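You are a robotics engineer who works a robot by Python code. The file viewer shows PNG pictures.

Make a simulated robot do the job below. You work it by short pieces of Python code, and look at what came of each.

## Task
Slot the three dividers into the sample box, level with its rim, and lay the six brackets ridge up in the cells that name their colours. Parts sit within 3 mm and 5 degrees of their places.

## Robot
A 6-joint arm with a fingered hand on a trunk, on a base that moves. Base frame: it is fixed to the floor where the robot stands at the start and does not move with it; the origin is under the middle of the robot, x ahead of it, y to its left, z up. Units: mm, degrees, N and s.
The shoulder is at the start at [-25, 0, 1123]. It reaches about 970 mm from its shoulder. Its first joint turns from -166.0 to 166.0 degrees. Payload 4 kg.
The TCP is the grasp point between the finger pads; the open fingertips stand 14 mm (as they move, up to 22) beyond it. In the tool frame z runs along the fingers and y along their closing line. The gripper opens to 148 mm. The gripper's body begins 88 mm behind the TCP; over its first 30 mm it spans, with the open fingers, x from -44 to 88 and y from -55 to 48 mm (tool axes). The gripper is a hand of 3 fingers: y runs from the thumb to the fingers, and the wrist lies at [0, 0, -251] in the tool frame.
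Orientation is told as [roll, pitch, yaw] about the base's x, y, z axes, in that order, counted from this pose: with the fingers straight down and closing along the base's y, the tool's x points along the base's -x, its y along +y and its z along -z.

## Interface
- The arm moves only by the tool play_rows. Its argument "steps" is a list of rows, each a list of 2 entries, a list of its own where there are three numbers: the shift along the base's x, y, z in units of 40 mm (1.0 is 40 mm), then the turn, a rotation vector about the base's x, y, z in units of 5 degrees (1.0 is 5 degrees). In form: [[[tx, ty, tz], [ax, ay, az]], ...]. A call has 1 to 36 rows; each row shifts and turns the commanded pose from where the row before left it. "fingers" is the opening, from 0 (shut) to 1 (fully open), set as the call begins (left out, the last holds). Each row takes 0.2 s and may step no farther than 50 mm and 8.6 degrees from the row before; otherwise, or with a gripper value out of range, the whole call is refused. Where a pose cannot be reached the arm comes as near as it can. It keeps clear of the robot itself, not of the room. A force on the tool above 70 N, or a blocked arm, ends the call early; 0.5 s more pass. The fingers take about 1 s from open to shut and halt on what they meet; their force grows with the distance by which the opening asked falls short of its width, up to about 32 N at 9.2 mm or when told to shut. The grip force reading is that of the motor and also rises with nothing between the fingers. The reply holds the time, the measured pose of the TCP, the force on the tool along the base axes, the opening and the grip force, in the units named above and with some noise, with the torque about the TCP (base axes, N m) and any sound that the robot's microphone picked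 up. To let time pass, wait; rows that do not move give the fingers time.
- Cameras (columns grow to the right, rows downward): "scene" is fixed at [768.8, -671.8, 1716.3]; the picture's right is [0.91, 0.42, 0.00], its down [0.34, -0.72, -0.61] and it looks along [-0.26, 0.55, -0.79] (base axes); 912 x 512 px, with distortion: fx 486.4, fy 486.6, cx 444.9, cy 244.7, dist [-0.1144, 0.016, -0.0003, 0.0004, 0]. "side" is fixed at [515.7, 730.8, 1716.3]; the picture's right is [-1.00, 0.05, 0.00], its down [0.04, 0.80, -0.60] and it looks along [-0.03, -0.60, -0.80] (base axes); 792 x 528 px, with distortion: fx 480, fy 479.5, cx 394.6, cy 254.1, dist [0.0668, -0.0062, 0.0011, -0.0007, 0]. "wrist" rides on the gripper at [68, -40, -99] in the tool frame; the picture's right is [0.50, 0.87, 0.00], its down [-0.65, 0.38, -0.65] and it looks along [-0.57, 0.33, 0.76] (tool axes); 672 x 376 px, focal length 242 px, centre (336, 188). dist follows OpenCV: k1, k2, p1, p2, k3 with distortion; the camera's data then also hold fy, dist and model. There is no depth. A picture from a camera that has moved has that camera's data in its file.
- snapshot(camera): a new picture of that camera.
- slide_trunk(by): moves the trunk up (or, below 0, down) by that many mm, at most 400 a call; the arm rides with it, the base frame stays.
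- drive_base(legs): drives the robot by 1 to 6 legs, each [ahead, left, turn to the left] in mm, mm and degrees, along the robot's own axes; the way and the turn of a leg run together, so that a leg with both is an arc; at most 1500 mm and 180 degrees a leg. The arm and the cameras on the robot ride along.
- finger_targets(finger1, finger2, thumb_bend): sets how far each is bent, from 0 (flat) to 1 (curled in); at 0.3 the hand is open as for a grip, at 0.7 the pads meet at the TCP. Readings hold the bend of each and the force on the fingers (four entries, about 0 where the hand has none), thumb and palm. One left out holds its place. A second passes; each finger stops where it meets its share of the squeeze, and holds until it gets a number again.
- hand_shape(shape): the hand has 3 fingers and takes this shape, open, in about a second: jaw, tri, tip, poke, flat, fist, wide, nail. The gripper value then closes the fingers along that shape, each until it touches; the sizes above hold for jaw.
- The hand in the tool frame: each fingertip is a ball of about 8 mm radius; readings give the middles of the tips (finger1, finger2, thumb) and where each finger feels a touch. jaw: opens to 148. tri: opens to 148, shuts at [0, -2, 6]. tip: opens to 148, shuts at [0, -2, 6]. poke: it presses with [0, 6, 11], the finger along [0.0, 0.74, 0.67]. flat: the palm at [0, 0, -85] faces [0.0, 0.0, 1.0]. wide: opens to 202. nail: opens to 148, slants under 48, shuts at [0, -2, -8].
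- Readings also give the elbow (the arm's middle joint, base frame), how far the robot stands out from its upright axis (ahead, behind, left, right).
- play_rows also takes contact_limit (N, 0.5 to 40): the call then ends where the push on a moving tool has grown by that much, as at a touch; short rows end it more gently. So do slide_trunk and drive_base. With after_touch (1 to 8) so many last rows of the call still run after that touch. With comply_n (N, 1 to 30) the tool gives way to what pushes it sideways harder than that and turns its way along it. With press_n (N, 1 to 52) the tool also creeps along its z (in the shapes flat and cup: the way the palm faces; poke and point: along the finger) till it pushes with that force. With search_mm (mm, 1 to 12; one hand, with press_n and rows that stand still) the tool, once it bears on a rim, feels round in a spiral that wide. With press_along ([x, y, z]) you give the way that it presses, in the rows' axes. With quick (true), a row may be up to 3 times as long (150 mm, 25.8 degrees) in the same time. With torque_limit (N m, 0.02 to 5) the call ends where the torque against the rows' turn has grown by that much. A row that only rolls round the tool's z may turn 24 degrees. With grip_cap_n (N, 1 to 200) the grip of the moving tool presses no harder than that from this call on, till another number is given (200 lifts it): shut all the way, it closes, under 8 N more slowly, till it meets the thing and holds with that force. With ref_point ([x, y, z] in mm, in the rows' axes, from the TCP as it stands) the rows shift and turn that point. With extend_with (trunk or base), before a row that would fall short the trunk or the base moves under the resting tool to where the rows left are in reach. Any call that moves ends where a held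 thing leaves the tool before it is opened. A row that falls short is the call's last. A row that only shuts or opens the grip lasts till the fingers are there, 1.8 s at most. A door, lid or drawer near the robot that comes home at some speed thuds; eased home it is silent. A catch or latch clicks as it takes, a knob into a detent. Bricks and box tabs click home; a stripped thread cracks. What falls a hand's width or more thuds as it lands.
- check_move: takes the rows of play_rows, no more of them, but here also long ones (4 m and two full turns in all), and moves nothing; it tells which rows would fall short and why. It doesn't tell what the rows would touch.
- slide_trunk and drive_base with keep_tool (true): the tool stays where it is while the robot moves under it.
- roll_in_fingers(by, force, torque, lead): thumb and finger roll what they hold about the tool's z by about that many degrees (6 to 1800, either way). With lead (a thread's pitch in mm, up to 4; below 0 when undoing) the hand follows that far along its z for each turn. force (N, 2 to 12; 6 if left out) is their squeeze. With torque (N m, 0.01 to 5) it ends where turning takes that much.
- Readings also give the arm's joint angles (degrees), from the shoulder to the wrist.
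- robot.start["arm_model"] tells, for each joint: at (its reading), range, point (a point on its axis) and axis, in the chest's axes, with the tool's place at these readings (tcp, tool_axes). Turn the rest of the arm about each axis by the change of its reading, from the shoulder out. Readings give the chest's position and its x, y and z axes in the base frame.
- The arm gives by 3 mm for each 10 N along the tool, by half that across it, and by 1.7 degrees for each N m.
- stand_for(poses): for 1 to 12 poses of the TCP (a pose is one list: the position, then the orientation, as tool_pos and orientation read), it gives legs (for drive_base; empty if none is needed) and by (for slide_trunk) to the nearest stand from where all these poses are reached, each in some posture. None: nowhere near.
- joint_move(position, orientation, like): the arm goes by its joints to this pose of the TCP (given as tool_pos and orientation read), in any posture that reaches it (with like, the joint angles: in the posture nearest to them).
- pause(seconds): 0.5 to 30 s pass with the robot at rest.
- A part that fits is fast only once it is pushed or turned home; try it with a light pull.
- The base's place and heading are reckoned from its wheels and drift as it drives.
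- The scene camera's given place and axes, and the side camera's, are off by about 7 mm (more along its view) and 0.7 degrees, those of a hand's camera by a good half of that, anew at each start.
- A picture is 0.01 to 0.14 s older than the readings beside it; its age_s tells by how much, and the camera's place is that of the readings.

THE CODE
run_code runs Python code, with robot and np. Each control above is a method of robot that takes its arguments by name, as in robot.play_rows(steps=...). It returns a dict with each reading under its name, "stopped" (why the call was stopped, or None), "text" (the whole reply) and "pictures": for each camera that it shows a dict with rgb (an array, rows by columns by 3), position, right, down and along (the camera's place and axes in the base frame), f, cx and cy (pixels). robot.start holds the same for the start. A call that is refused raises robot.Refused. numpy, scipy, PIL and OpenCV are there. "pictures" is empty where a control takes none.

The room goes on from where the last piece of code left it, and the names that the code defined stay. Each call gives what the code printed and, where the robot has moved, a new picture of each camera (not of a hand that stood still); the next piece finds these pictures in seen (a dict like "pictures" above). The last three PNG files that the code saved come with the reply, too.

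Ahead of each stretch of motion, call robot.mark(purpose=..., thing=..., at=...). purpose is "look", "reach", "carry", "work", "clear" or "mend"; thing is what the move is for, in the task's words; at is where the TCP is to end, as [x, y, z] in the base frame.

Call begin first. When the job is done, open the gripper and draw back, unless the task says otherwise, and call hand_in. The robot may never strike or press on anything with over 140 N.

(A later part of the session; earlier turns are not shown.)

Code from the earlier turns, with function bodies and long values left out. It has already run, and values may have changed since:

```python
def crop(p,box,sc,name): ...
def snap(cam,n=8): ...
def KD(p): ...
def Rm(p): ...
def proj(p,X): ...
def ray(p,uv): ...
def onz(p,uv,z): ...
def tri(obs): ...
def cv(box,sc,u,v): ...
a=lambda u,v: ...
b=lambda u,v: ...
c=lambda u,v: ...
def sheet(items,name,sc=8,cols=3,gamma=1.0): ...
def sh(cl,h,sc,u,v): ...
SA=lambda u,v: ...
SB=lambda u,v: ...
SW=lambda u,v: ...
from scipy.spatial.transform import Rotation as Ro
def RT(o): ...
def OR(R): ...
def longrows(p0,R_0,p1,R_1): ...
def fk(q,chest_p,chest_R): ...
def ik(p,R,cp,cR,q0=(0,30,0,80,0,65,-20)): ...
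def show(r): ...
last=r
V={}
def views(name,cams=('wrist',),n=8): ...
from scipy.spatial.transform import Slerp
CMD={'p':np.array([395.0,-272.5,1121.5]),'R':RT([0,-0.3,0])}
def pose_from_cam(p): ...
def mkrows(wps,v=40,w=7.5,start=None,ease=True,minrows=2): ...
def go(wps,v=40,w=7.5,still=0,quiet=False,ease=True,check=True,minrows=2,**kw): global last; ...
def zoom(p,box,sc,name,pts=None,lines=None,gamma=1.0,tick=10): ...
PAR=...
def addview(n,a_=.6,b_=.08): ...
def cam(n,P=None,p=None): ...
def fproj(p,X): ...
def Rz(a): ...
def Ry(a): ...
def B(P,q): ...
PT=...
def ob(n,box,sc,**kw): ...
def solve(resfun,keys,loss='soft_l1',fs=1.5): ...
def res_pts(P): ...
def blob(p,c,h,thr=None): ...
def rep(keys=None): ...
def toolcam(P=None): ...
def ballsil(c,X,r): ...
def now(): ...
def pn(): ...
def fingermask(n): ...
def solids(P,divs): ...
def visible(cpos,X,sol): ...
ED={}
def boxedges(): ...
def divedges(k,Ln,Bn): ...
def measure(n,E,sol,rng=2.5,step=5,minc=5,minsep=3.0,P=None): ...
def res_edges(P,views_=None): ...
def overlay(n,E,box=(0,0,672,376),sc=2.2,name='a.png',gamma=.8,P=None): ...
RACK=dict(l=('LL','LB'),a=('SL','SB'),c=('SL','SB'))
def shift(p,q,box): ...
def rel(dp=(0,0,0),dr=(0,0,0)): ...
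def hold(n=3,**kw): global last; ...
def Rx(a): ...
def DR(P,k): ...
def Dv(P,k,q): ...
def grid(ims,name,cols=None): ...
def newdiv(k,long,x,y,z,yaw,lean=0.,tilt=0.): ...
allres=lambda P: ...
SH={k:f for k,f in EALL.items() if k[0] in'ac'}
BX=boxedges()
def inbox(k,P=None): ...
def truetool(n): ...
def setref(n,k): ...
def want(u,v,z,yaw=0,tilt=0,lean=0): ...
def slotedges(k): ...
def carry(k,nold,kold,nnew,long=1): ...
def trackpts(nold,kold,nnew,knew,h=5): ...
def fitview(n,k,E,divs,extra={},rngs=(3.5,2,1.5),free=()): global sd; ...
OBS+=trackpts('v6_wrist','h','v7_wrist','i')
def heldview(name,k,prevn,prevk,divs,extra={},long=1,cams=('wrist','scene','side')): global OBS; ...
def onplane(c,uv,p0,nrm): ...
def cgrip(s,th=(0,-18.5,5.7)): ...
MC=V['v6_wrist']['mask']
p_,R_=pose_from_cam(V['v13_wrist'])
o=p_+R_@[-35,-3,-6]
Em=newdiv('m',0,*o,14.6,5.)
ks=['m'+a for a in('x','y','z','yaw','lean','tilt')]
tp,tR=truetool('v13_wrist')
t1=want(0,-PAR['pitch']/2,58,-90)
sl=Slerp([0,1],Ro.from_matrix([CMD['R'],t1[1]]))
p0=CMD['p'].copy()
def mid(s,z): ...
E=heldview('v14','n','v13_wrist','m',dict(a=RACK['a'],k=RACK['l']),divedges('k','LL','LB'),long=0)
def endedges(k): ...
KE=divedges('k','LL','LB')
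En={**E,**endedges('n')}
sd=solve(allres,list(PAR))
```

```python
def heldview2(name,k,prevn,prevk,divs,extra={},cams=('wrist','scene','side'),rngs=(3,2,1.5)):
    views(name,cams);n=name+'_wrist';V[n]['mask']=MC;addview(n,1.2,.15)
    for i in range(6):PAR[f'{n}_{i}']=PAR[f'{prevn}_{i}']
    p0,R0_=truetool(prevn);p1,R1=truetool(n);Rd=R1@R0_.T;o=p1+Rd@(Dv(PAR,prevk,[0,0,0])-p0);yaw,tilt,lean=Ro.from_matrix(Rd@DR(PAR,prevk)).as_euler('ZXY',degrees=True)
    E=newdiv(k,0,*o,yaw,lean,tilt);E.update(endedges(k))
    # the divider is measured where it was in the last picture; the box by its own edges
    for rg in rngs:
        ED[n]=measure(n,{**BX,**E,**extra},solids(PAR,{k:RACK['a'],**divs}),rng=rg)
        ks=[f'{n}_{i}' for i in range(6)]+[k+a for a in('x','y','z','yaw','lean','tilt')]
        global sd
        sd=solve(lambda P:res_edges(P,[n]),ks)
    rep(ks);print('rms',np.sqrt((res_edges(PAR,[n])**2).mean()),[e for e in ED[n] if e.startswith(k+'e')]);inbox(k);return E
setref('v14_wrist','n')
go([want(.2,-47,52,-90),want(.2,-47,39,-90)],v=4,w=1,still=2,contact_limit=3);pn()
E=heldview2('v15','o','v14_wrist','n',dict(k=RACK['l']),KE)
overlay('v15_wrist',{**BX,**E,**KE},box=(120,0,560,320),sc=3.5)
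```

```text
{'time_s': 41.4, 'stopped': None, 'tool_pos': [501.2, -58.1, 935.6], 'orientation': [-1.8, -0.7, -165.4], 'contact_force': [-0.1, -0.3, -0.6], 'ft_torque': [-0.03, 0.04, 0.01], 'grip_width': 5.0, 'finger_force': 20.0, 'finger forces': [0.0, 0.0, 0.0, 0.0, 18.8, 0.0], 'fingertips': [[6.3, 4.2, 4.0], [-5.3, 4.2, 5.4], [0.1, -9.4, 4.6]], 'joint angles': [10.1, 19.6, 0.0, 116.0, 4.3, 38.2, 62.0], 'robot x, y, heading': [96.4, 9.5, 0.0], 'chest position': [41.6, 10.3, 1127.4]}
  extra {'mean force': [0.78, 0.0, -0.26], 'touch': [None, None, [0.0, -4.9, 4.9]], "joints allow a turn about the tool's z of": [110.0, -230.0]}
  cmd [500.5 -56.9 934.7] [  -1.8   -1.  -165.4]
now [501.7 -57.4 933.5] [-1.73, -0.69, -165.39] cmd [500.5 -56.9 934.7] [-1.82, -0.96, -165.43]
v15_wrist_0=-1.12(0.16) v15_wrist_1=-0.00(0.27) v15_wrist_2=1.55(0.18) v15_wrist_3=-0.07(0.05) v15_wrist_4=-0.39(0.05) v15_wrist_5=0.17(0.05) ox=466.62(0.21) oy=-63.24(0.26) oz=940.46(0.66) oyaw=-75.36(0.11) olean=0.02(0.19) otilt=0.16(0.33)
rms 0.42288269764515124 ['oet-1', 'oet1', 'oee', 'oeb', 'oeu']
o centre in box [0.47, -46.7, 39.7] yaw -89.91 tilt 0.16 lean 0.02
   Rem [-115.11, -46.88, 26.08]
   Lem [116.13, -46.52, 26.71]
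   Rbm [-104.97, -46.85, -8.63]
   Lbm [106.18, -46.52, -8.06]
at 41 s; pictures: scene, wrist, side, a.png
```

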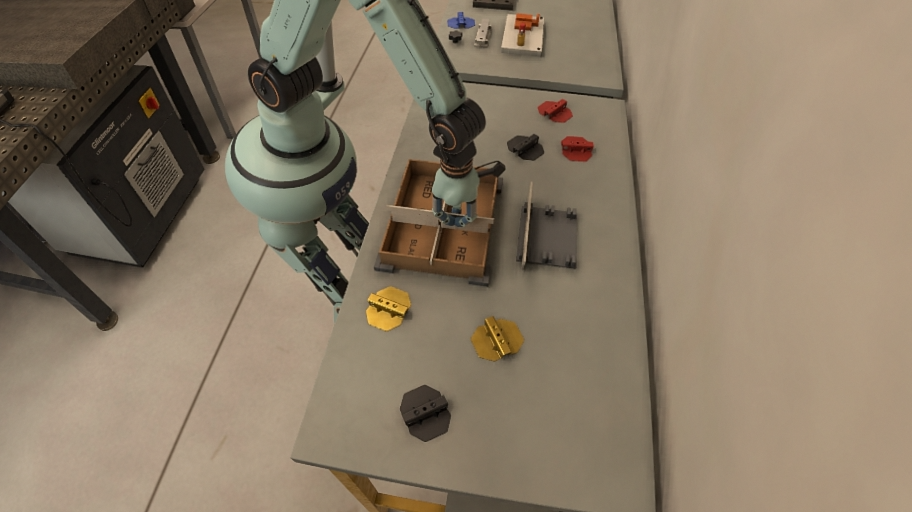

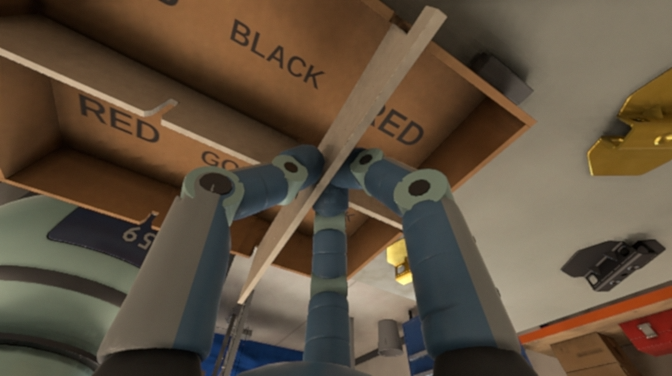

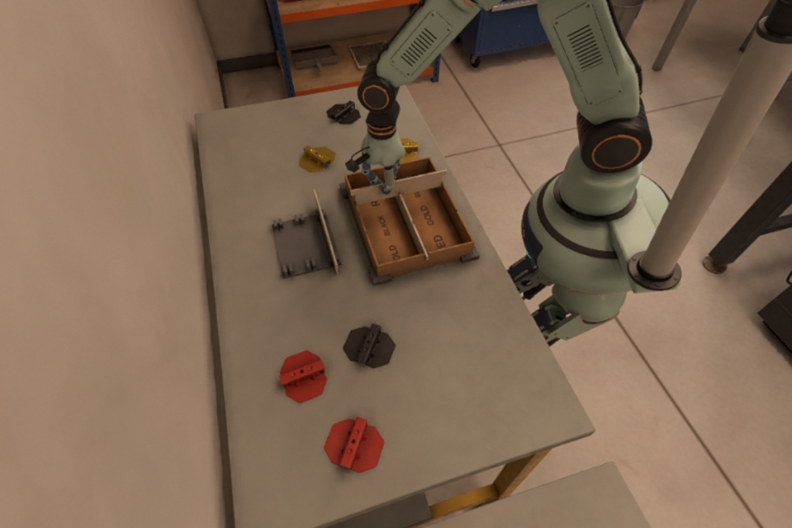

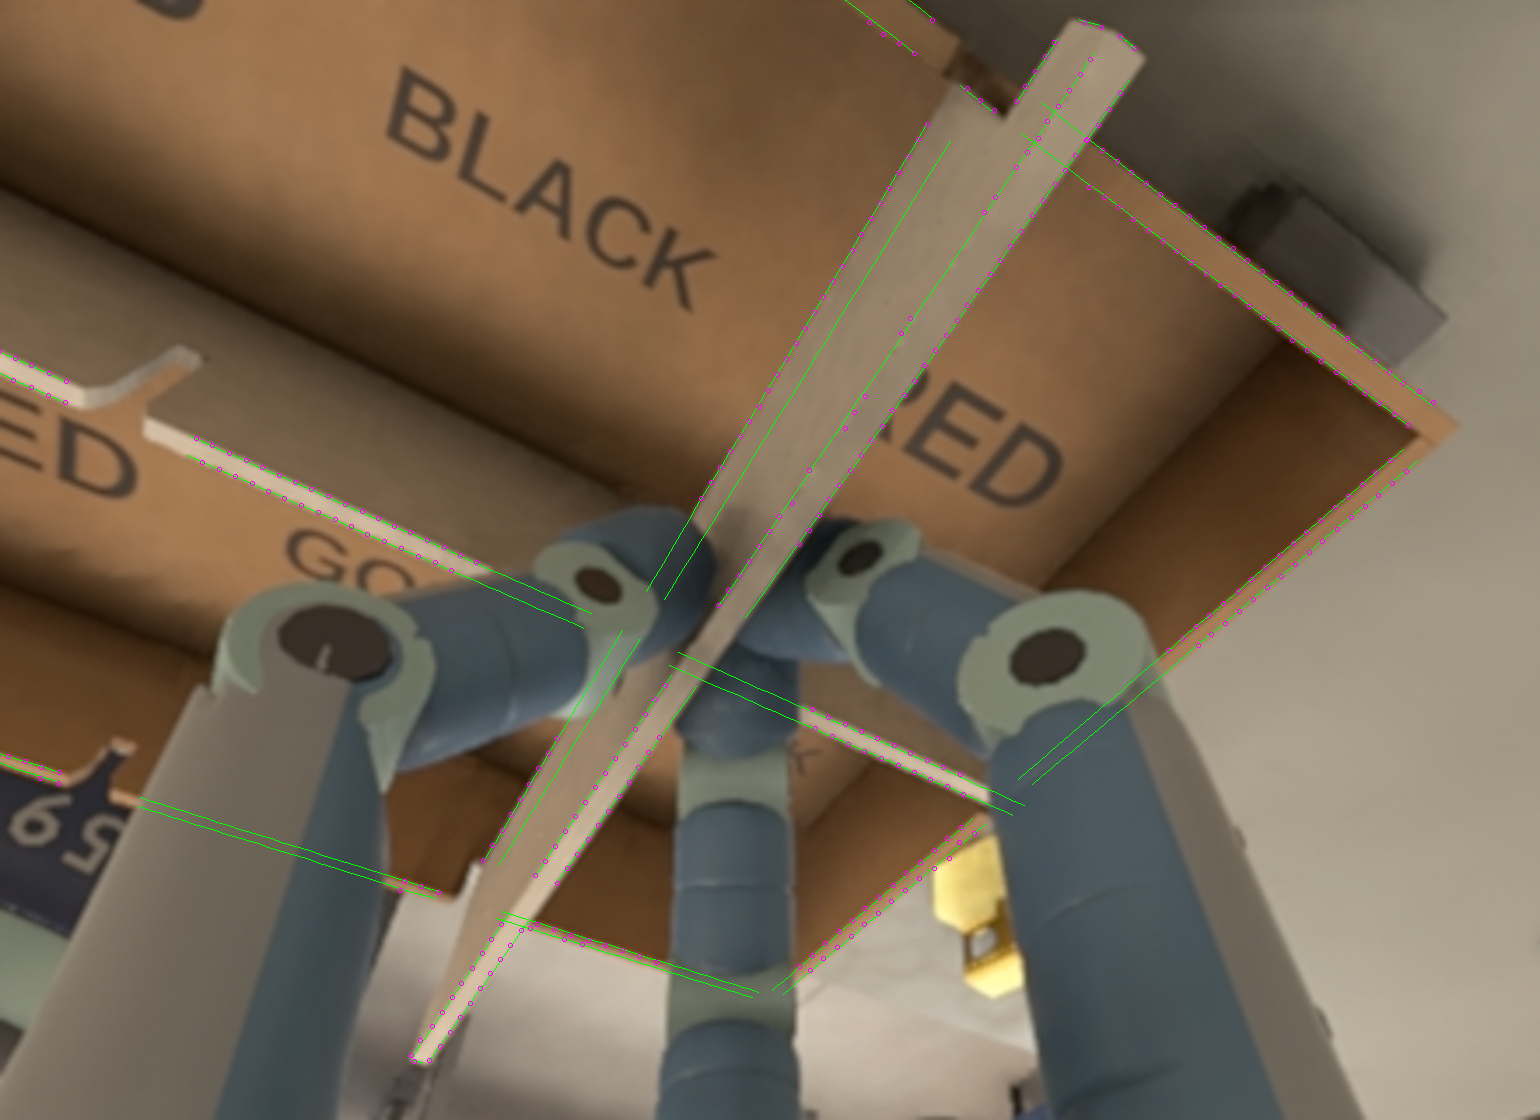

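```python
setref('v15_wrist','o')
go([want(-.2,-46.8,37,-90),want(-.2,-46.8,27,-90)],v=2.5,w=1,still=1,contact_limit=2.5,ease=False);pn()
E=heldview2('v16','p','v15_wrist','o',dict(k=RACK['l']),KE,cams=('wrist',))
if not last['stopped'] and abs(PAR['ptilt'])<1:
    setref('v16_wrist','p')
    go([want(0,-46.8,-2,-90)],v=4,w=1,still=1,contact_limit=5);pn()
    E=heldview2('v17','q','v16_wrist','p',dict(k=RACK['l']),KE)
    overlay('v17_wrist',{**BX,**E,**KE},box=(120,0,560,340),sc=3.5)
else: overlay('v16_wrist',{**BX,**E,**KE},box=(120,0,560,340),sc=3.5)
```

```text
{'time_s': 43.0, 'stopped': None, 'tool_pos': [500.8, -57.4, 922.0], 'orientation': [-1.8, -0.6, -165.4], 'contact_force': [-0.1, -0.8, 1.3], 'ft_torque': [0.05, -0.03, 0.03], 'grip_width': 5.0, 'finger_force': 19.6, 'finger forces': [0.0, 0.0, 0.0, 0.1, 19.0, 0.0], 'fingertips': [[6.3, 4.2, 4.0], [-5.3, 4.2, 5.4], [0.1, -9.4, 4.6]], 'joint angles': [10.1, 21.0, 0.0, 116.4, 4.6, 36.4, 61.7], 'robot x, y, heading': [96.4, 9.5, 0.0], 'chest position': [41.6, 10.3, 1127.4]}
  extra {'touch': [None, None, [0.6, -4.2, 4.8]], "joints allow a turn about the tool's z of": [110.0, -230.0]}
  cmd [499.9 -57.3 921.9] [  -1.8   -1.1 -165.5]
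now [500.5 -58.6 922.2] [-1.75, -0.57, -165.4] cmd [499.9 -57.3 921.9] [-1.8, -1.11, -165.52]
v16_wrist_0=-1.18(0.23) v16_wrist_1=0.13(0.35) v16_wrist_2=2.35(0.19) v16_wrist_3=0.53(0.07) v16_wrist_4=-0.50(0.06) v16_wrist_5=0.65(0.06) px=464.63(0.28) py=-63.88(0.49) pz=928.33(1.47) pyaw=-74.90(0.16) plean=0.45(0.27) ptilt=5.00(0.46)
rms 0.8625277554543919 ['pet1', 'pee', 'peu']
p centre in box [-1.6, -46.82, 27.56] yaw -89.45 tilt 5.0 lean 0.45
   Rem [-115.62, -47.8, 4.24]
   Lem [114.73, -45.6, 24.39]
   Rbm [-102.59, -47.4, -29.49]
   Lbm [107.75, -45.39, -11.09]
at 43 s; pictures: scene, wrist, side, a.png
```

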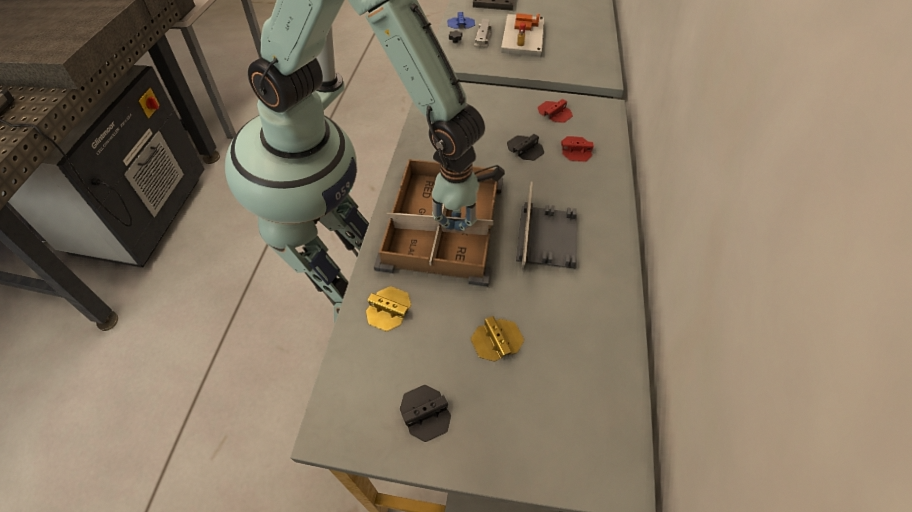

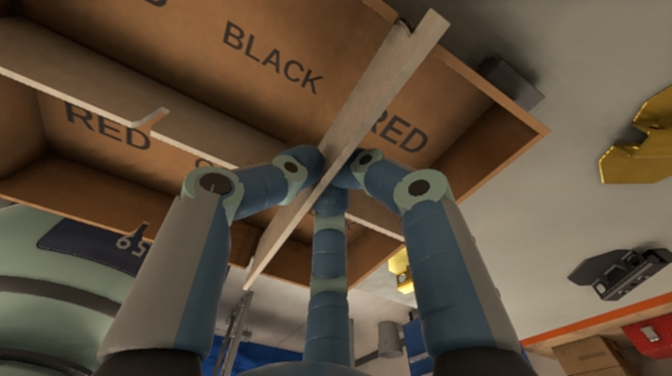

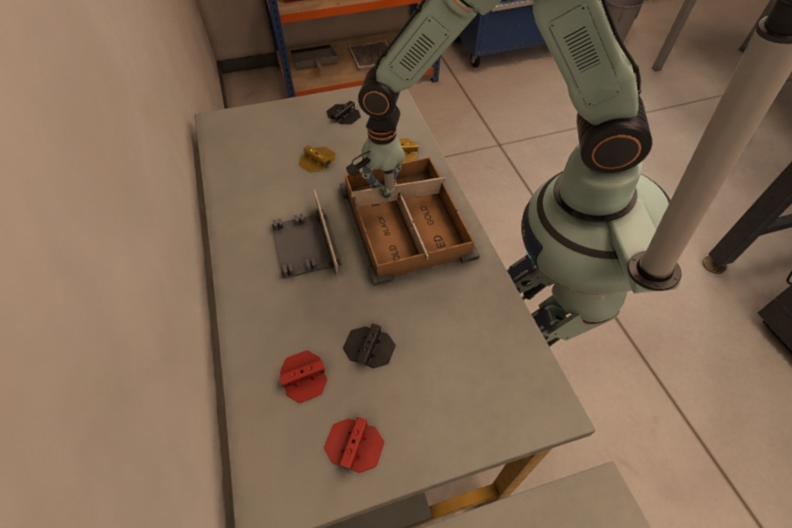

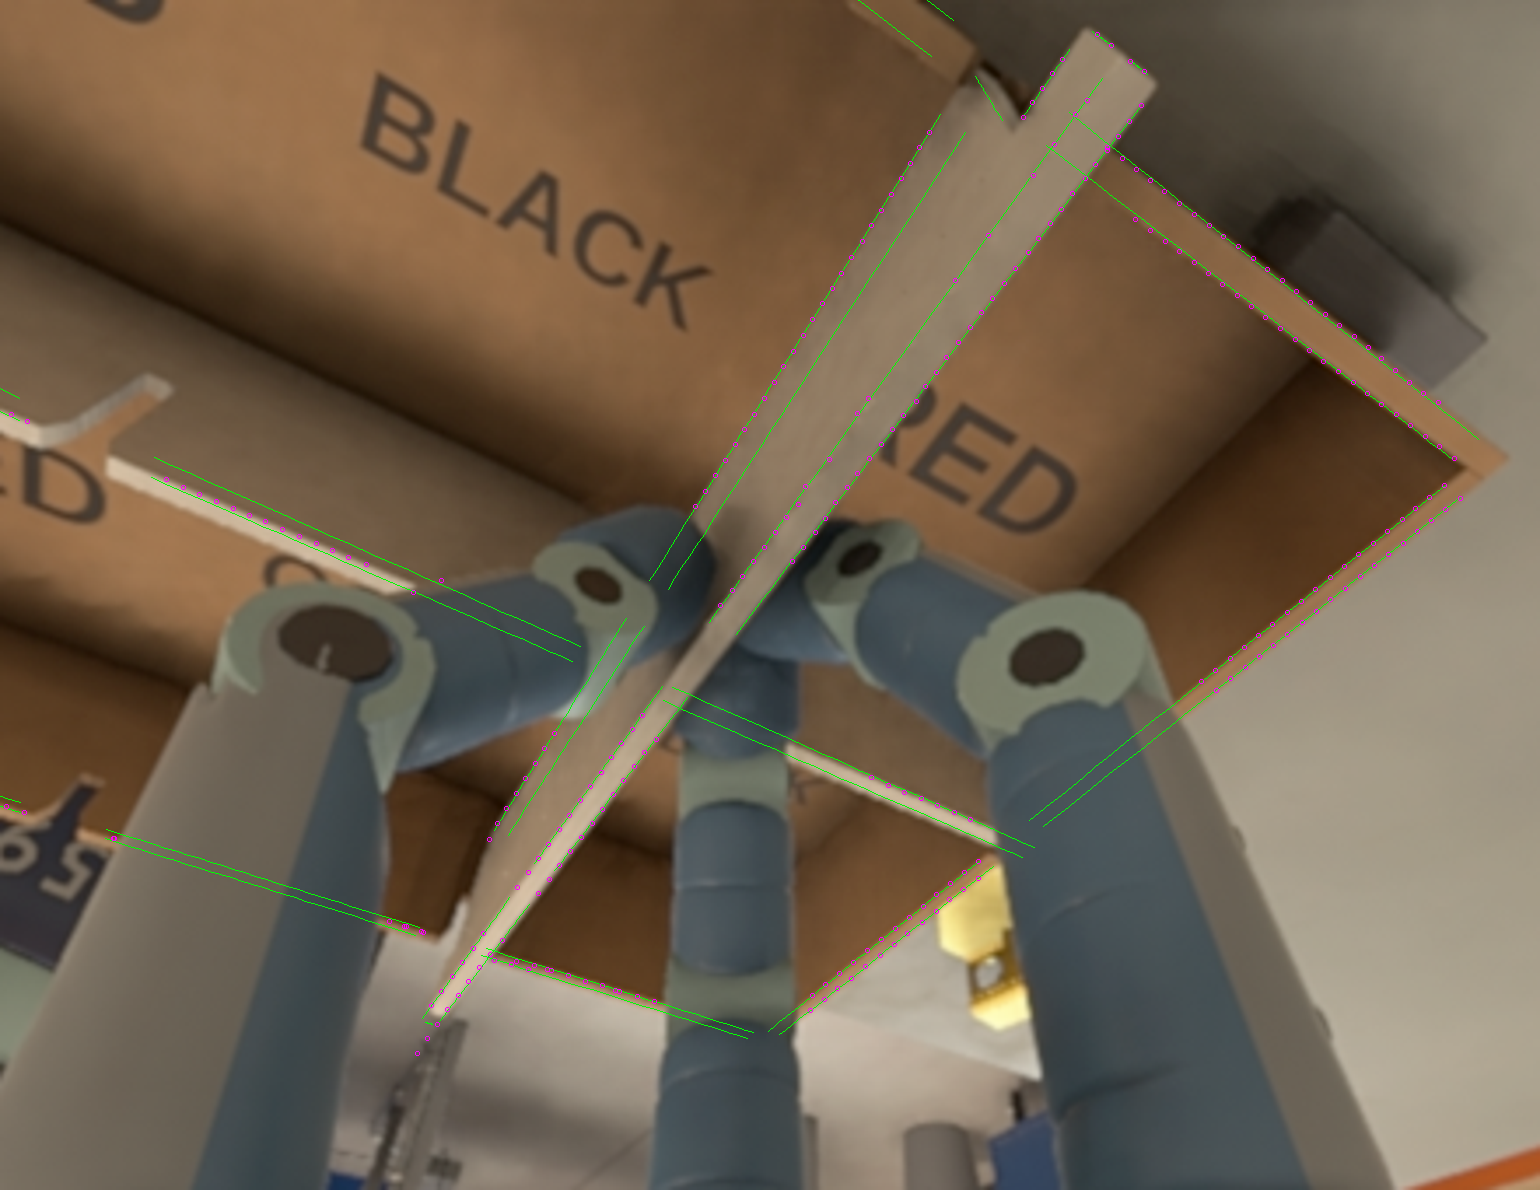

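```python
n='v16_wrist'
ob(n,(120,0),3.5,FRo=(1510,457),FRi=(1463,466),pLf=(1158,84),pLn=(1108,40),pLen=(1088,27),pLin=(1018,130),ksL2f=(46,428),ksL2n=(38,447),ksL1f=(110,457),ksL1n=(105,474),kdL2f=(150,374),kdL1f=(174,390))
zoom(V[n],(225,245,275,305),12,'b.png');zoom(V[n],(375,0,455,60),12,'c.png',gamma=.7)
ks=[f'{n}_{i}' for i in range(6)]+['p'+a for a in('x','y','z','yaw','lean','tilt')]
ob(n,(120,0),3.5,pRf=(441,1023),pRn=(427,1016))
sd=solve(res_pts,ks)
fitview(n,'p',E,dict(p=RACK['a'],k=RACK['l']),KE,rngs=(2,1.5,1.5));inbox('p')
overlay(n,{**BX,**E,**KE},box=(120,0,560,340),sc=3.5)
```

```text
v16_wrist_0=1.13(0.12) v16_wrist_1=0.16(0.21) v16_wrist_2=-0.02(0.10) v16_wrist_3=-0.04(0.05) v16_wrist_4=-0.08(0.04) v16_wrist_5=-0.07(0.04) px=465.38(0.15) py=-63.33(0.27) pz=928.02(0.78) pyaw=-75.04(0.15) plean=-2.53(0.59) ptilt=5.69(0.37)
rms 0.9478860072378336
p centre in box [-0.74, -46.48, 27.26] yaw -89.59 tilt 5.69 lean -2.53
   Rem [-114.47, -47.88, 2.57]
   Lem [115.62, -46.23, 25.5]
   Rbm [-101.02, -49.32, -30.97]
   Lbm [109.09, -47.81, -10.03]
at 43 s; pictures: b.png, c.png, a.png
```

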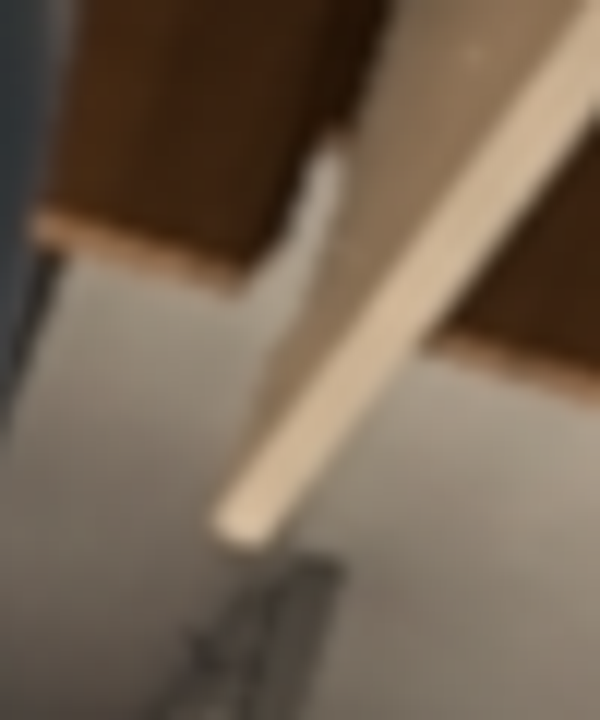

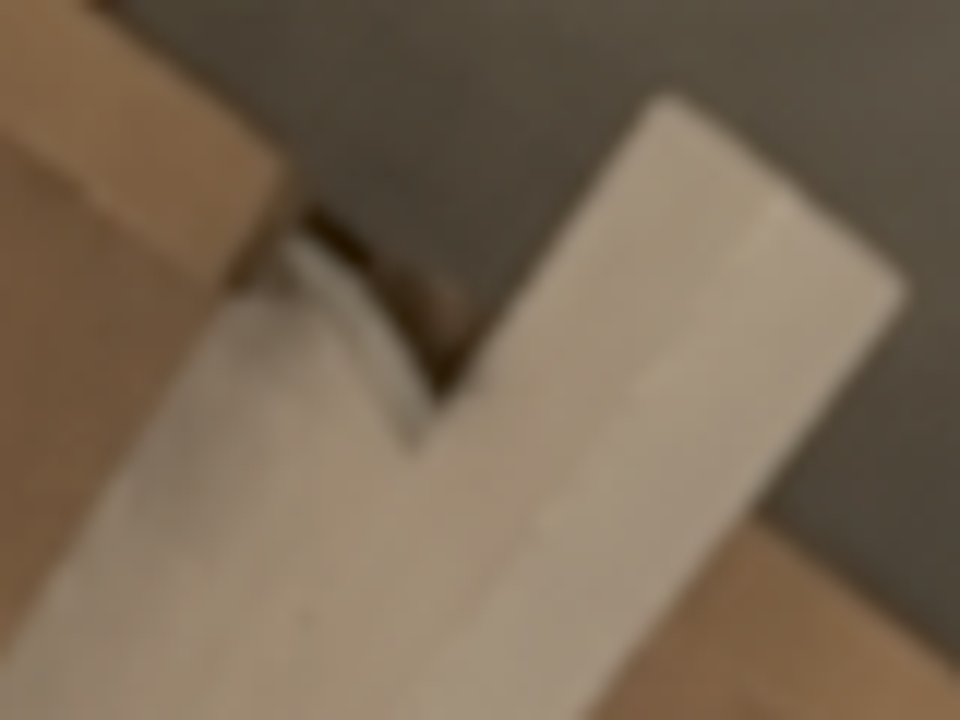

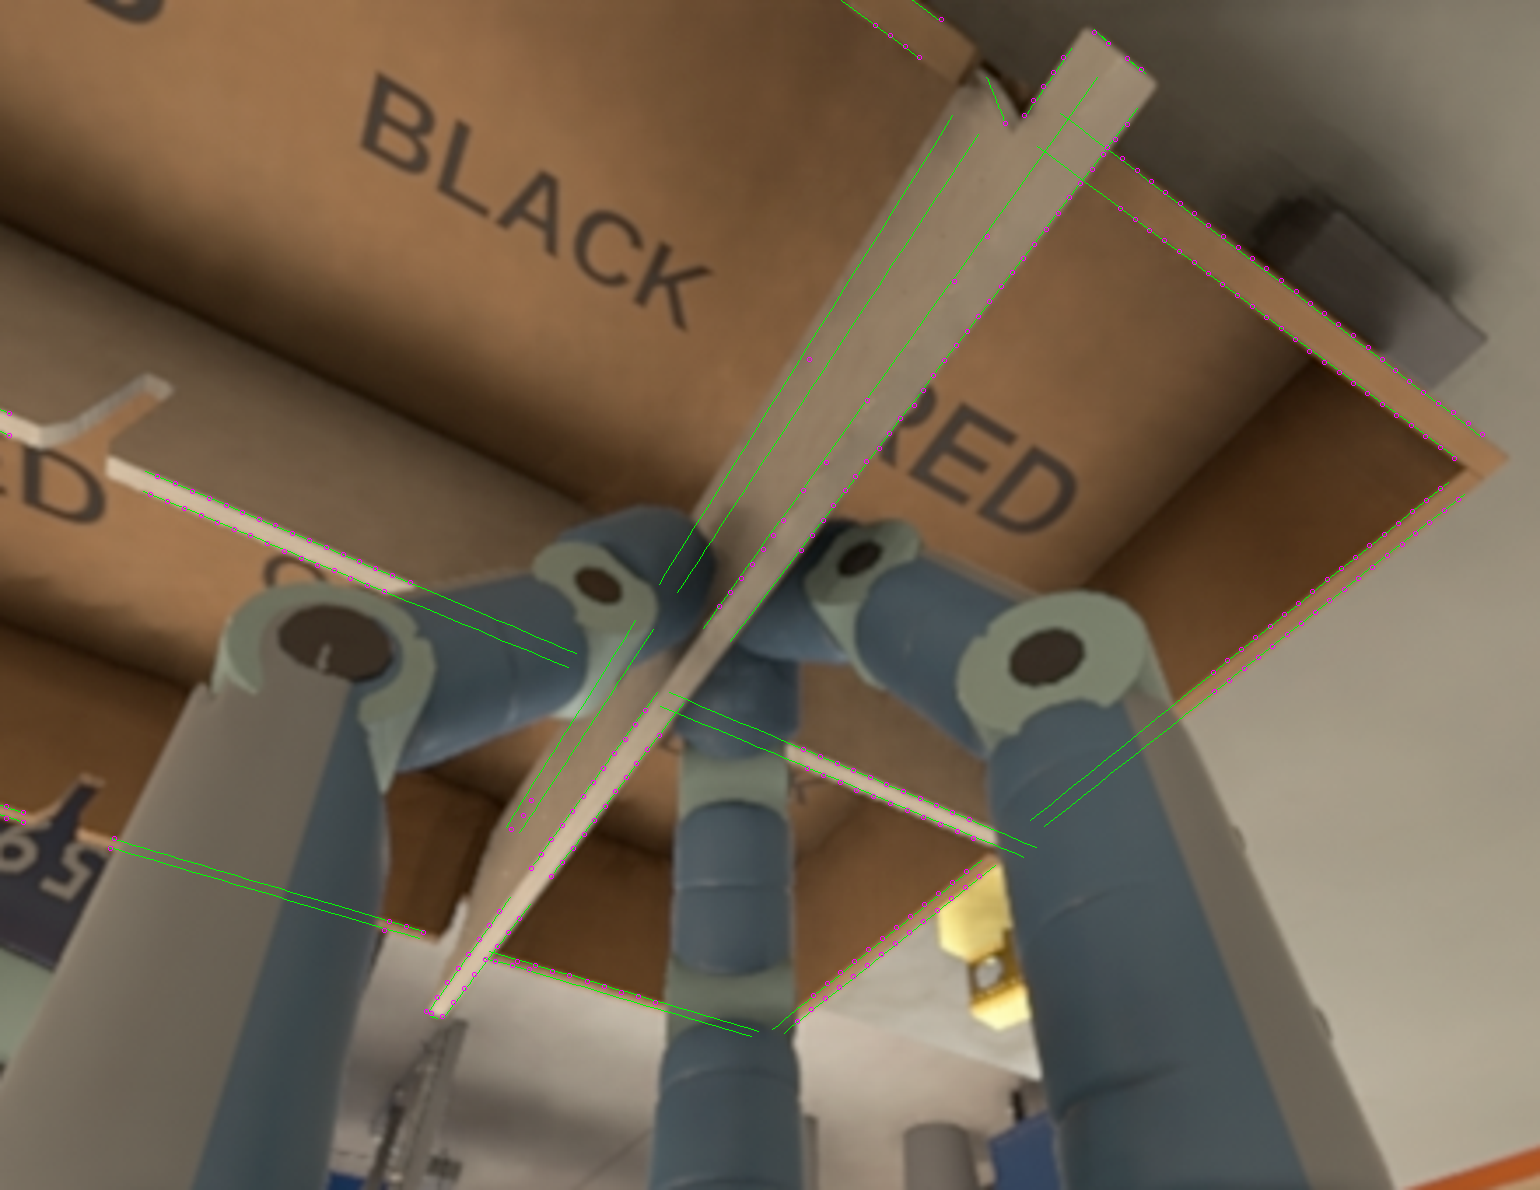

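```python
OBS[:]=[o for o in OBS if not(o[0]==n and o[1][0]=='p')]
ob(n,(375,0),12,pLf=(910,290),pLn=(785,192),pLen=(666,86),pLin=(415,455),pLbn=(280,245))
ob(n,(225,245),12,pRf=(256,556),pRn=(208,530))
PAR['plean']=0.;PAR['ptilt']=5.
sd=solve(res_pts,ks[6:]);inbox('p')
fitview(n,'p',E,dict(p=RACK['a'],k=RACK['l']),KE,rngs=(3,2,1.5));inbox('p')
overlay(n,{**BX,**E,**KE},box=(200,0,500,310),sc=4)
tp,tR=truetool(n);print('in tool',[(PT['p'+q](PAR)-tp)@tR for q in('Lm','Rm','Lbm','Rbm')])
```

```text
p centre in box [-0.48, -47.6, 24.09] yaw -90.14 tilt 4.35 lean -0.24
   Rem [-114.76, -47.37, 2.06]
   Lem [115.81, -47.95, 19.61]
   Rbm [-102.11, -47.55, -31.82]
   Lbm [108.44, -48.08, -15.79]
v16_wrist_0=1.13(0.12) v16_wrist_1=0.15(0.21) v16_wrist_2=-0.01(0.10) v16_wrist_3=-0.03(0.05) v16_wrist_4=-0.08(0.04) v16_wrist_5=-0.07(0.04) px=465.84(0.11) py=-64.14(0.18) pz=925.37(0.47) pyaw=-75.52(0.09) plean=0.28(0.17) ptilt=4.69(0.23)
rms 0.6470408216201344
p centre in box [-0.5, -47.38, 24.61] yaw -90.07 tilt 4.69 lean 0.28
   Rem [-114.65, -47.18, 1.9]
   Lem [115.82, -47.46, 20.8]
   Rbm [-101.8, -47.02, -31.9]
   Lbm [108.65, -47.28, -14.65]
in tool [array([ 79. ,  -3.8, -13.2]), array([-151.3,   -3.3,    7.7]), array([73.4, -2.6, 35.5]), array([-136.9,   -2.2,   54.6])]
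at 43 s; pictures: a.png
```

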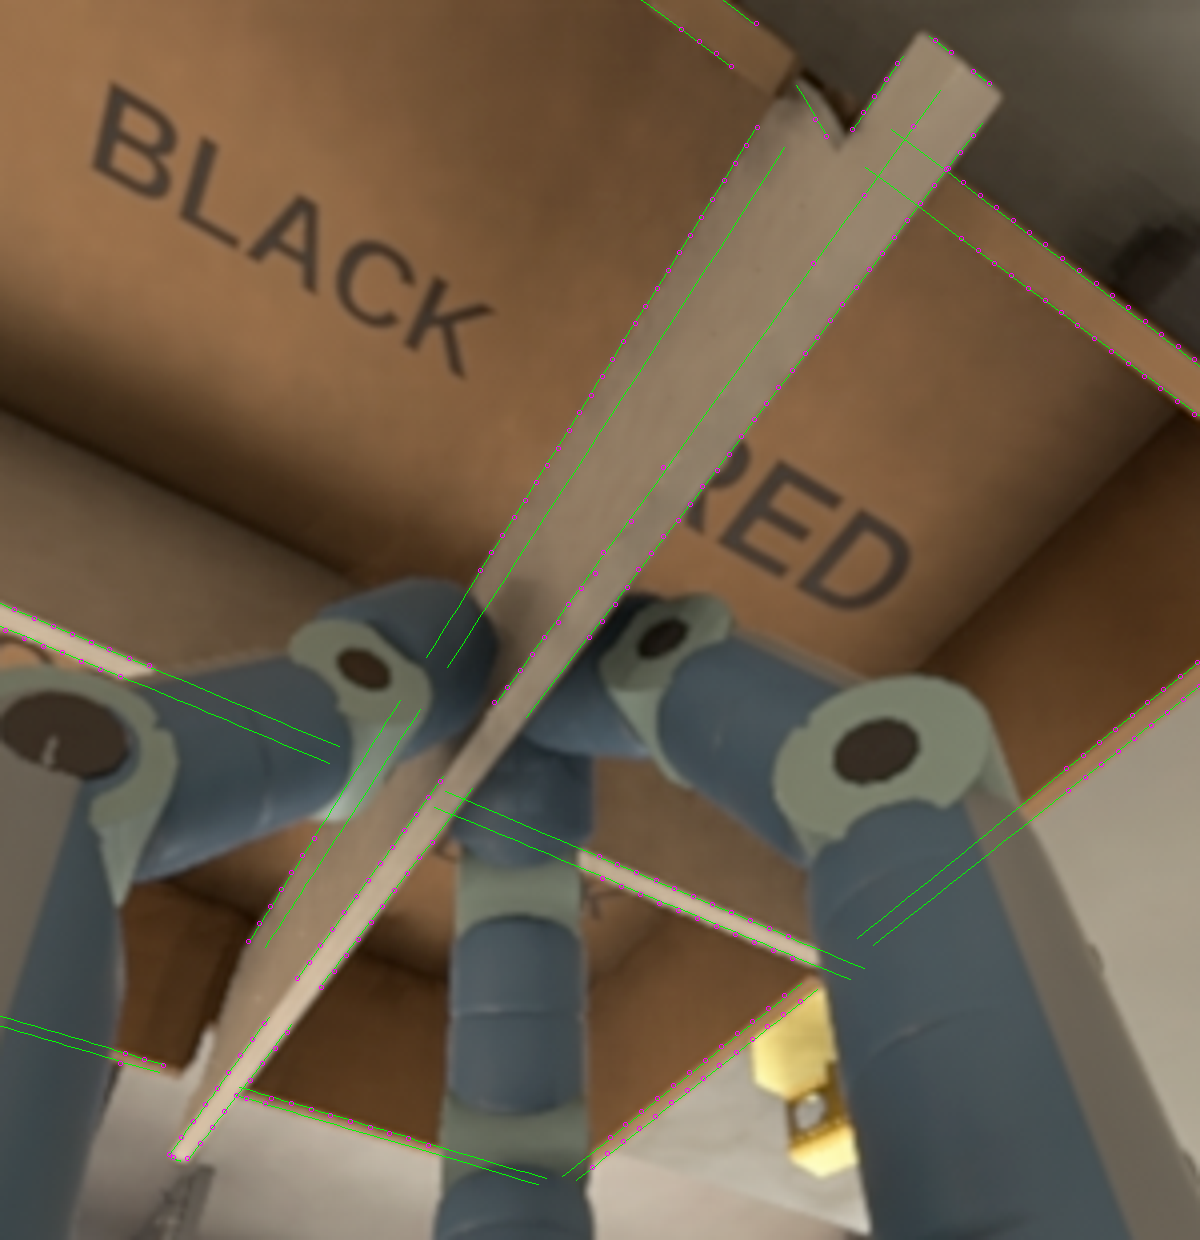

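```python
setref('v16_wrist','p')
robot.mark(purpose='mend',thing='short divider',at=want(-1.9,-47,33,-90,1.5)[0].round().tolist())
go([want(-1.9,-47,33,-90,1.5)],v=2.5,w=.9,still=2,contact_limit=3,ease=False);pn()
def heldview2(name,k,prevn,prevk,divs,extra={},cams=('wrist','scene','side'),rngs=(4,2.5,1.5)):
    global sd
    views(name,cams);n=name+'_wrist';V[n]['mask']=MC;addview(n,1.2,.12)
    # first the box, from the best of a few starts
    best=None;vk=[f'{n}_{i}' for i in range(6)]
    def place():
        p0,R0_=truetool(prevn);p1,R1=truetool(n);Rd=R1@R0_.T;o=p1+Rd@(Dv(PAR,prevk,[0,0,0])-p0);yaw,tilt,lean=Ro.from_matrix(Rd@DR(PAR,prevk)).as_euler('ZXY',degrees=True)
        E=newdiv(k,0,*o,yaw,lean,tilt);E.update(endedges(k));return E
    for d0 in([0,0,0],[1.2,0,0],[-1.2,0,0],[0,-1.5,0],[0,1.5,0],[0,0,1.2],[0,0,-1.2]):
        for i in range(6):PAR[vk[i]]=float((d0+[0,0,0])[i])
        place()
        for rg in(4,2):
            ED[n]=measure(n,{**BX,**extra},solids(PAR,{k:RACK['a'],**divs}),rng=rg,step=12);solve(lambda P:res_edges(P,[n]),vk)
        ED[n]=measure(n,{**BX,**extra},solids(PAR,{k:RACK['a'],**divs}),rng=.8,step=12);sc=sum(len(M) for f,M in ED[n].values())
        if best is None or sc>best[0]:best=(sc,[PAR[a] for a in vk])
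    PAR.update(zip(vk,best[1]));E=place();ks=vk+[k+a for a in('x','y','z','yaw','lean','tilt')]
    for rg in rngs:
        ED[n]=measure(n,{**BX,**E,**extra},solids(PAR,{k:RACK['a'],**divs}),rng=rg);sd=solve(lambda P:res_edges(P,[n]),ks)
    rep(ks);print('rms',np.sqrt((res_edges(PAR,[n])**2).mean()),[e for e in ED[n] if e.startswith(k+'e')]);inbox(k);return E
E=heldview2('v17','q','v16_wrist','p',dict(k=RACK['l']),KE)
overlay('v17_wrist',{**BX,**E,**KE},box=(120,0,560,340),sc=3.5);zoom(V['v17_wrist'],(375,0,455,60),10,'c.png',gamma=.7)
```

```text
{'time_s': 44.4, 'stopped': None, 'tool_pos': [501.0, -57.8, 927.9], 'orientation': [-1.5, -4.2, -165.5], 'contact_force': [0.7, -0.8, -0.3], 'ft_torque': [0.01, 0.01, -0.03], 'grip_width': 5.0, 'finger_force': 20.0, 'finger forces': [0.0, 0.0, 0.0, 0.0, 18.8, 0.1], 'fingertips': [[6.3, 4.2, 4.0], [-5.3, 4.2, 5.4], [0.1, -9.4, 4.6]], 'joint angles': [8.9, 21.7, 0.0, 113.6, 1.2, 41.5, 65.6], 'robot x, y, heading': [96.4, 9.5, 0.0], 'chest position': [41.6, 10.3, 1127.4]}
  extra {'mean force': [-0.22, 0.46, -0.02], 'touch': [None, None, [-0.1, -4.9, 5.8]], "joints allow a turn about the tool's z of": [100.0, -230.0]}
  cmd [498.2 -57.3 928.4] [  -1.5   -4.3 -165.5]
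now [501.5 -57.4 928. ] [-1.43, -4.21, -165.4] cmd [498.2 -57.3 928.4] [-1.53, -4.3, -165.48]
v17_wrist_0=0.08(0.14) v17_wrist_1=-0.70(0.26) v17_wrist_2=-0.51(0.15) v17_wrist_3=-0.01(0.05) v17_wrist_4=0.05(0.04) v17_wrist_5=-0.05(0.04) qx=466.98(0.16) qy=-63.84(0.28) qz=933.71(0.70) qyaw=-75.66(0.11) qlean=0.28(0.19) qtilt=-2.82(0.34)
rms 0.3801966558231985 ['qet-1', 'qet1', 'qee', 'qeb', 'qeu']
q centre in box [0.68, -47.37, 32.94] yaw -90.21 tilt -2.82 lean 0.28
   Rem [-115.45, -46.88, 25.36]
   Lem [115.5, -47.72, 13.96]
   Rbm [-107.14, -46.74, -9.84]
   Lbm [103.76, -47.51, -20.24]
at 44 s; pictures: scene, wrist, side, a.png, c.png
```

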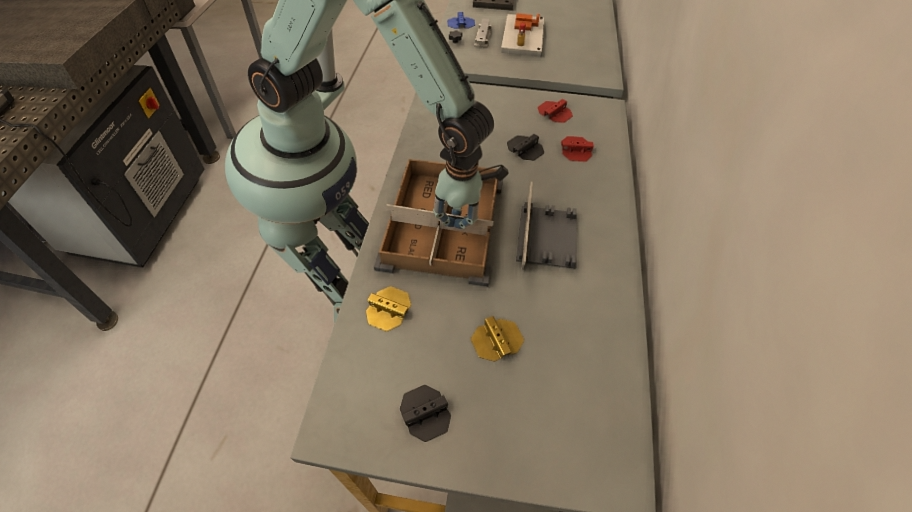

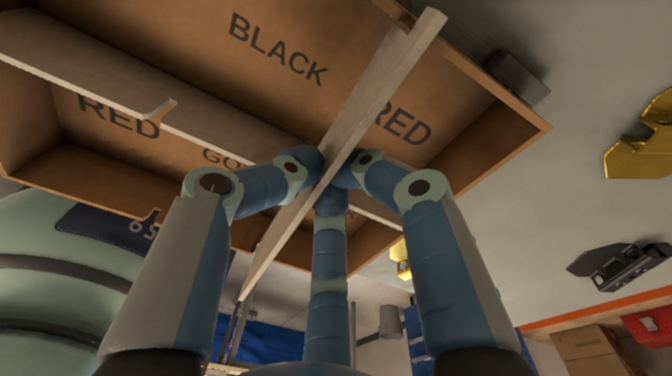

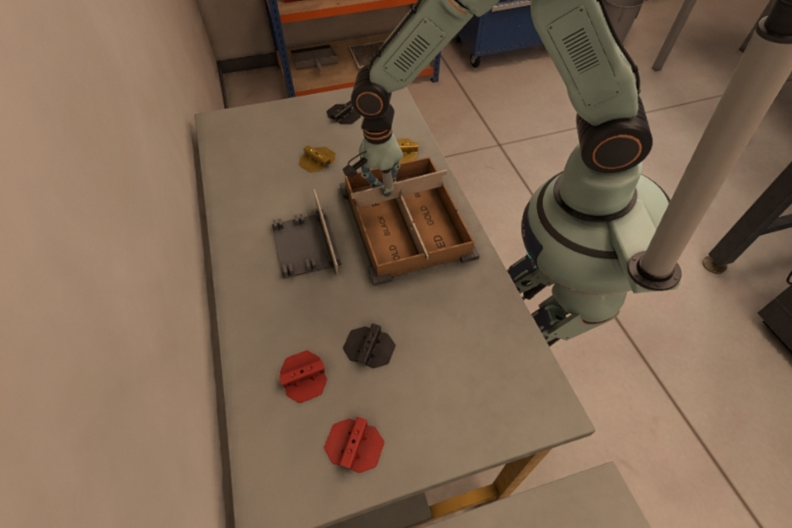

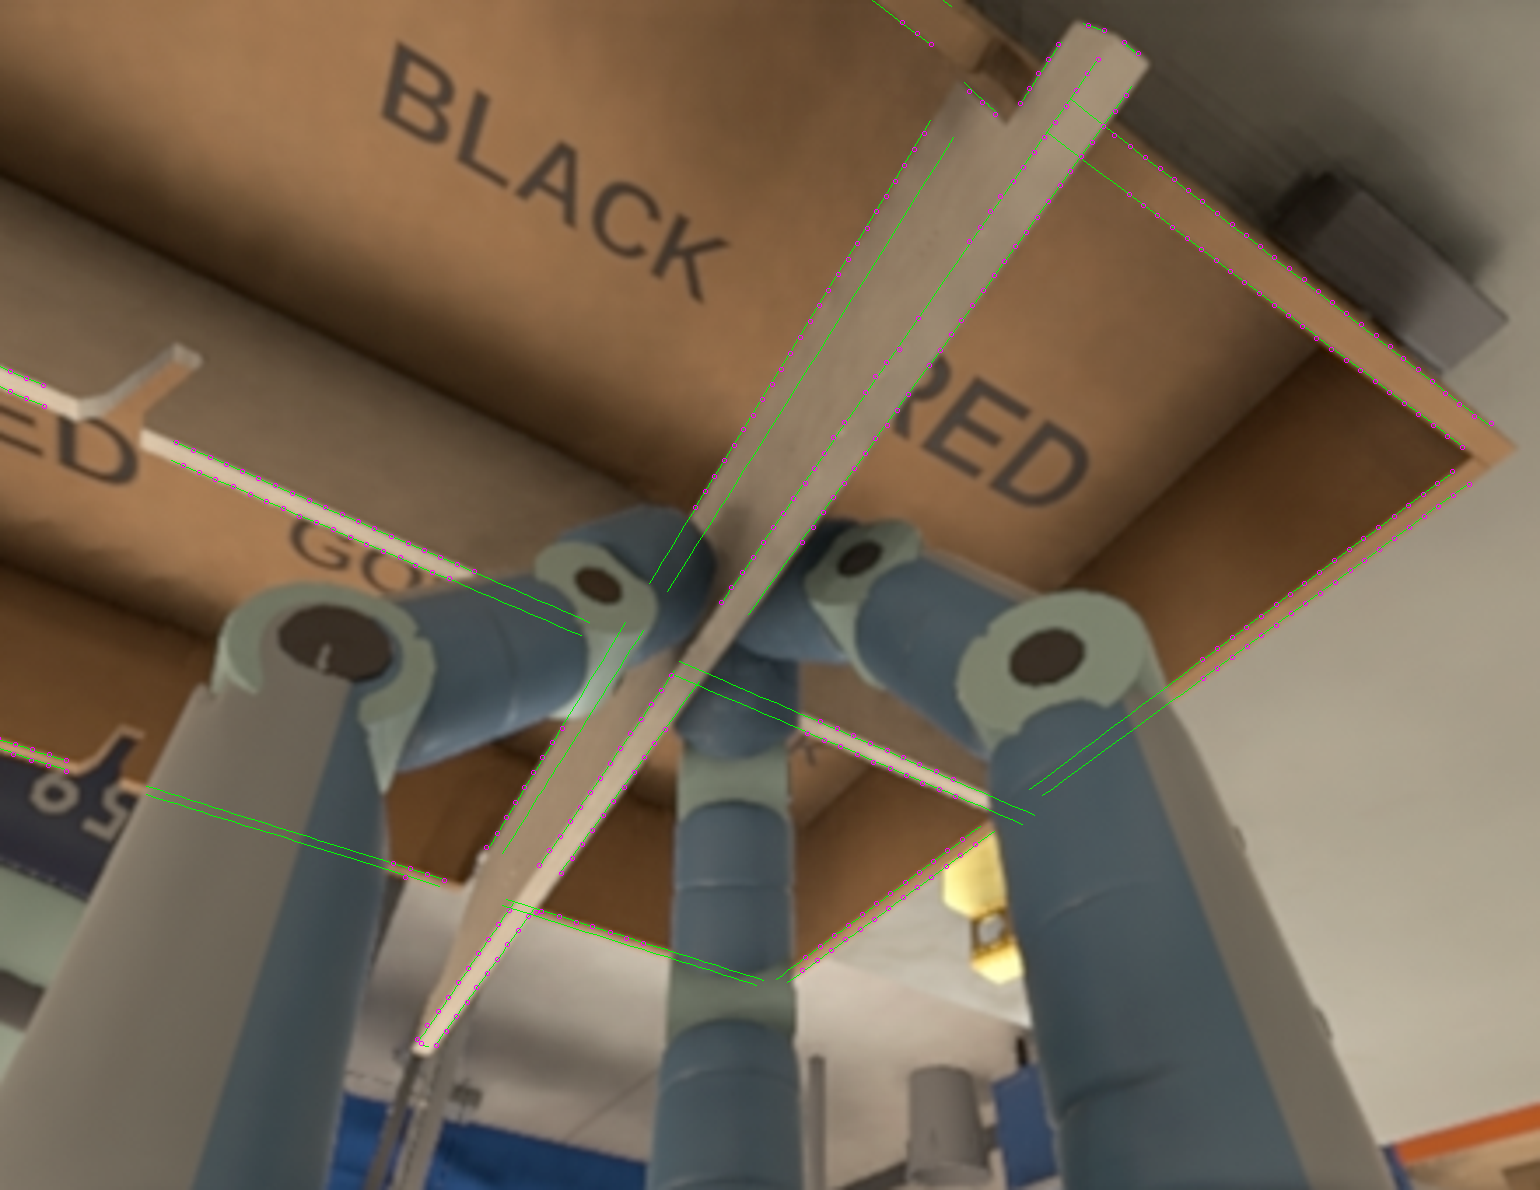

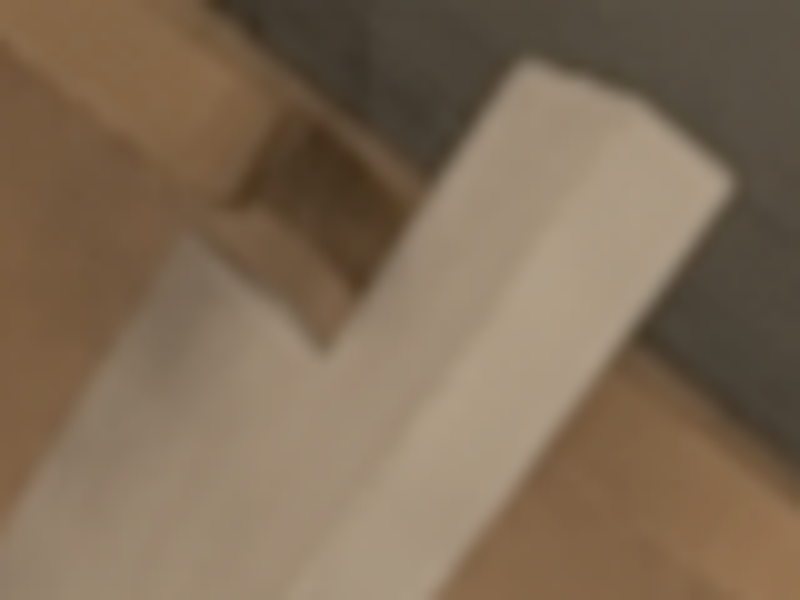

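```python
setref('v17_wrist','q')
robot.mark(purpose='carry',thing='short divider',at=[502,-58,893])
go([want(2.4+1.7,-47,33,-90,-2.4)],v=1.5,w=.5,still=2,contact_limit=3,ease=False);pn()
E=heldview2('v18','r','v17_wrist','q',dict(k=RACK['l']),KE,cams=('wrist',))
zoom(V['v18_wrist'],(375,0,455,60),10,'c.png',gamma=.7)
```

```text
{'time_s': 45.6, 'stopped': None, 'tool_pos': [503.5, -55.8, 927.0], 'orientation': [-1.5, -3.8, -165.4], 'contact_force': [-0.3, 0.2, 0.0], 'ft_torque': [0.0, 0.02, 0.0], 'grip_width': 5.0, 'finger_force': 20.5, 'finger forces': [0.0, 0.0, 0.0, 0.0, 18.8, 0.0], 'fingertips': [[6.3, 4.2, 4.0], [-5.3, 4.2, 5.4], [0.1, -9.4, 4.6]], 'joint angles': [8.9, 21.8, 0.0, 113.5, 1.6, 41.1, 65.3], 'robot x, y, heading': [96.4, 9.5, 0.0], 'chest position': [41.6, 10.2, 1127.4]}
  extra {'mean force': [-0.55, -0.37, 0.17], 'touch': [None, None, [-0.6, -4.9, 5.1]], "joints allow a turn about the tool's z of": [100.0, -230.0]}
  cmd [501.5 -56.  928.7] [  -1.2   -3.9 -165.3]
now [503.2 -56.5 928.1] [-1.48, -3.81, -165.4] cmd [501.5 -56.  928.7] [-1.24, -3.88, -165.28]
v18_wrist_0=0.17(0.13) v18_wrist_1=-0.67(0.26) v18_wrist_2=-0.53(0.15) v18_wrist_3=0.01(0.05) v18_wrist_4=-0.01(0.04) v18_wrist_5=-0.13(0.04) rx=468.71(0.17) ry=-62.17(0.27) rz=934.95(0.68) ryaw=-75.91(0.11) rlean=0.01(0.19) rtilt=-3.05(0.35)
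rms 0.49031315358192 ['ret-1', 'ret1', 'ree', 'reb', 'reu']
r centre in box [2.77, -46.19, 34.18] yaw -90.45 tilt -3.05 lean 0.01
   Rem [-113.39, -45.27, 27.05]
   Lem [117.51, -47.09, 14.75]
   Rbm [-105.21, -45.32, -8.18]
   Lbm [105.64, -46.99, -19.41]
at 46 s; pictures: scene, wrist, side, c.png
```

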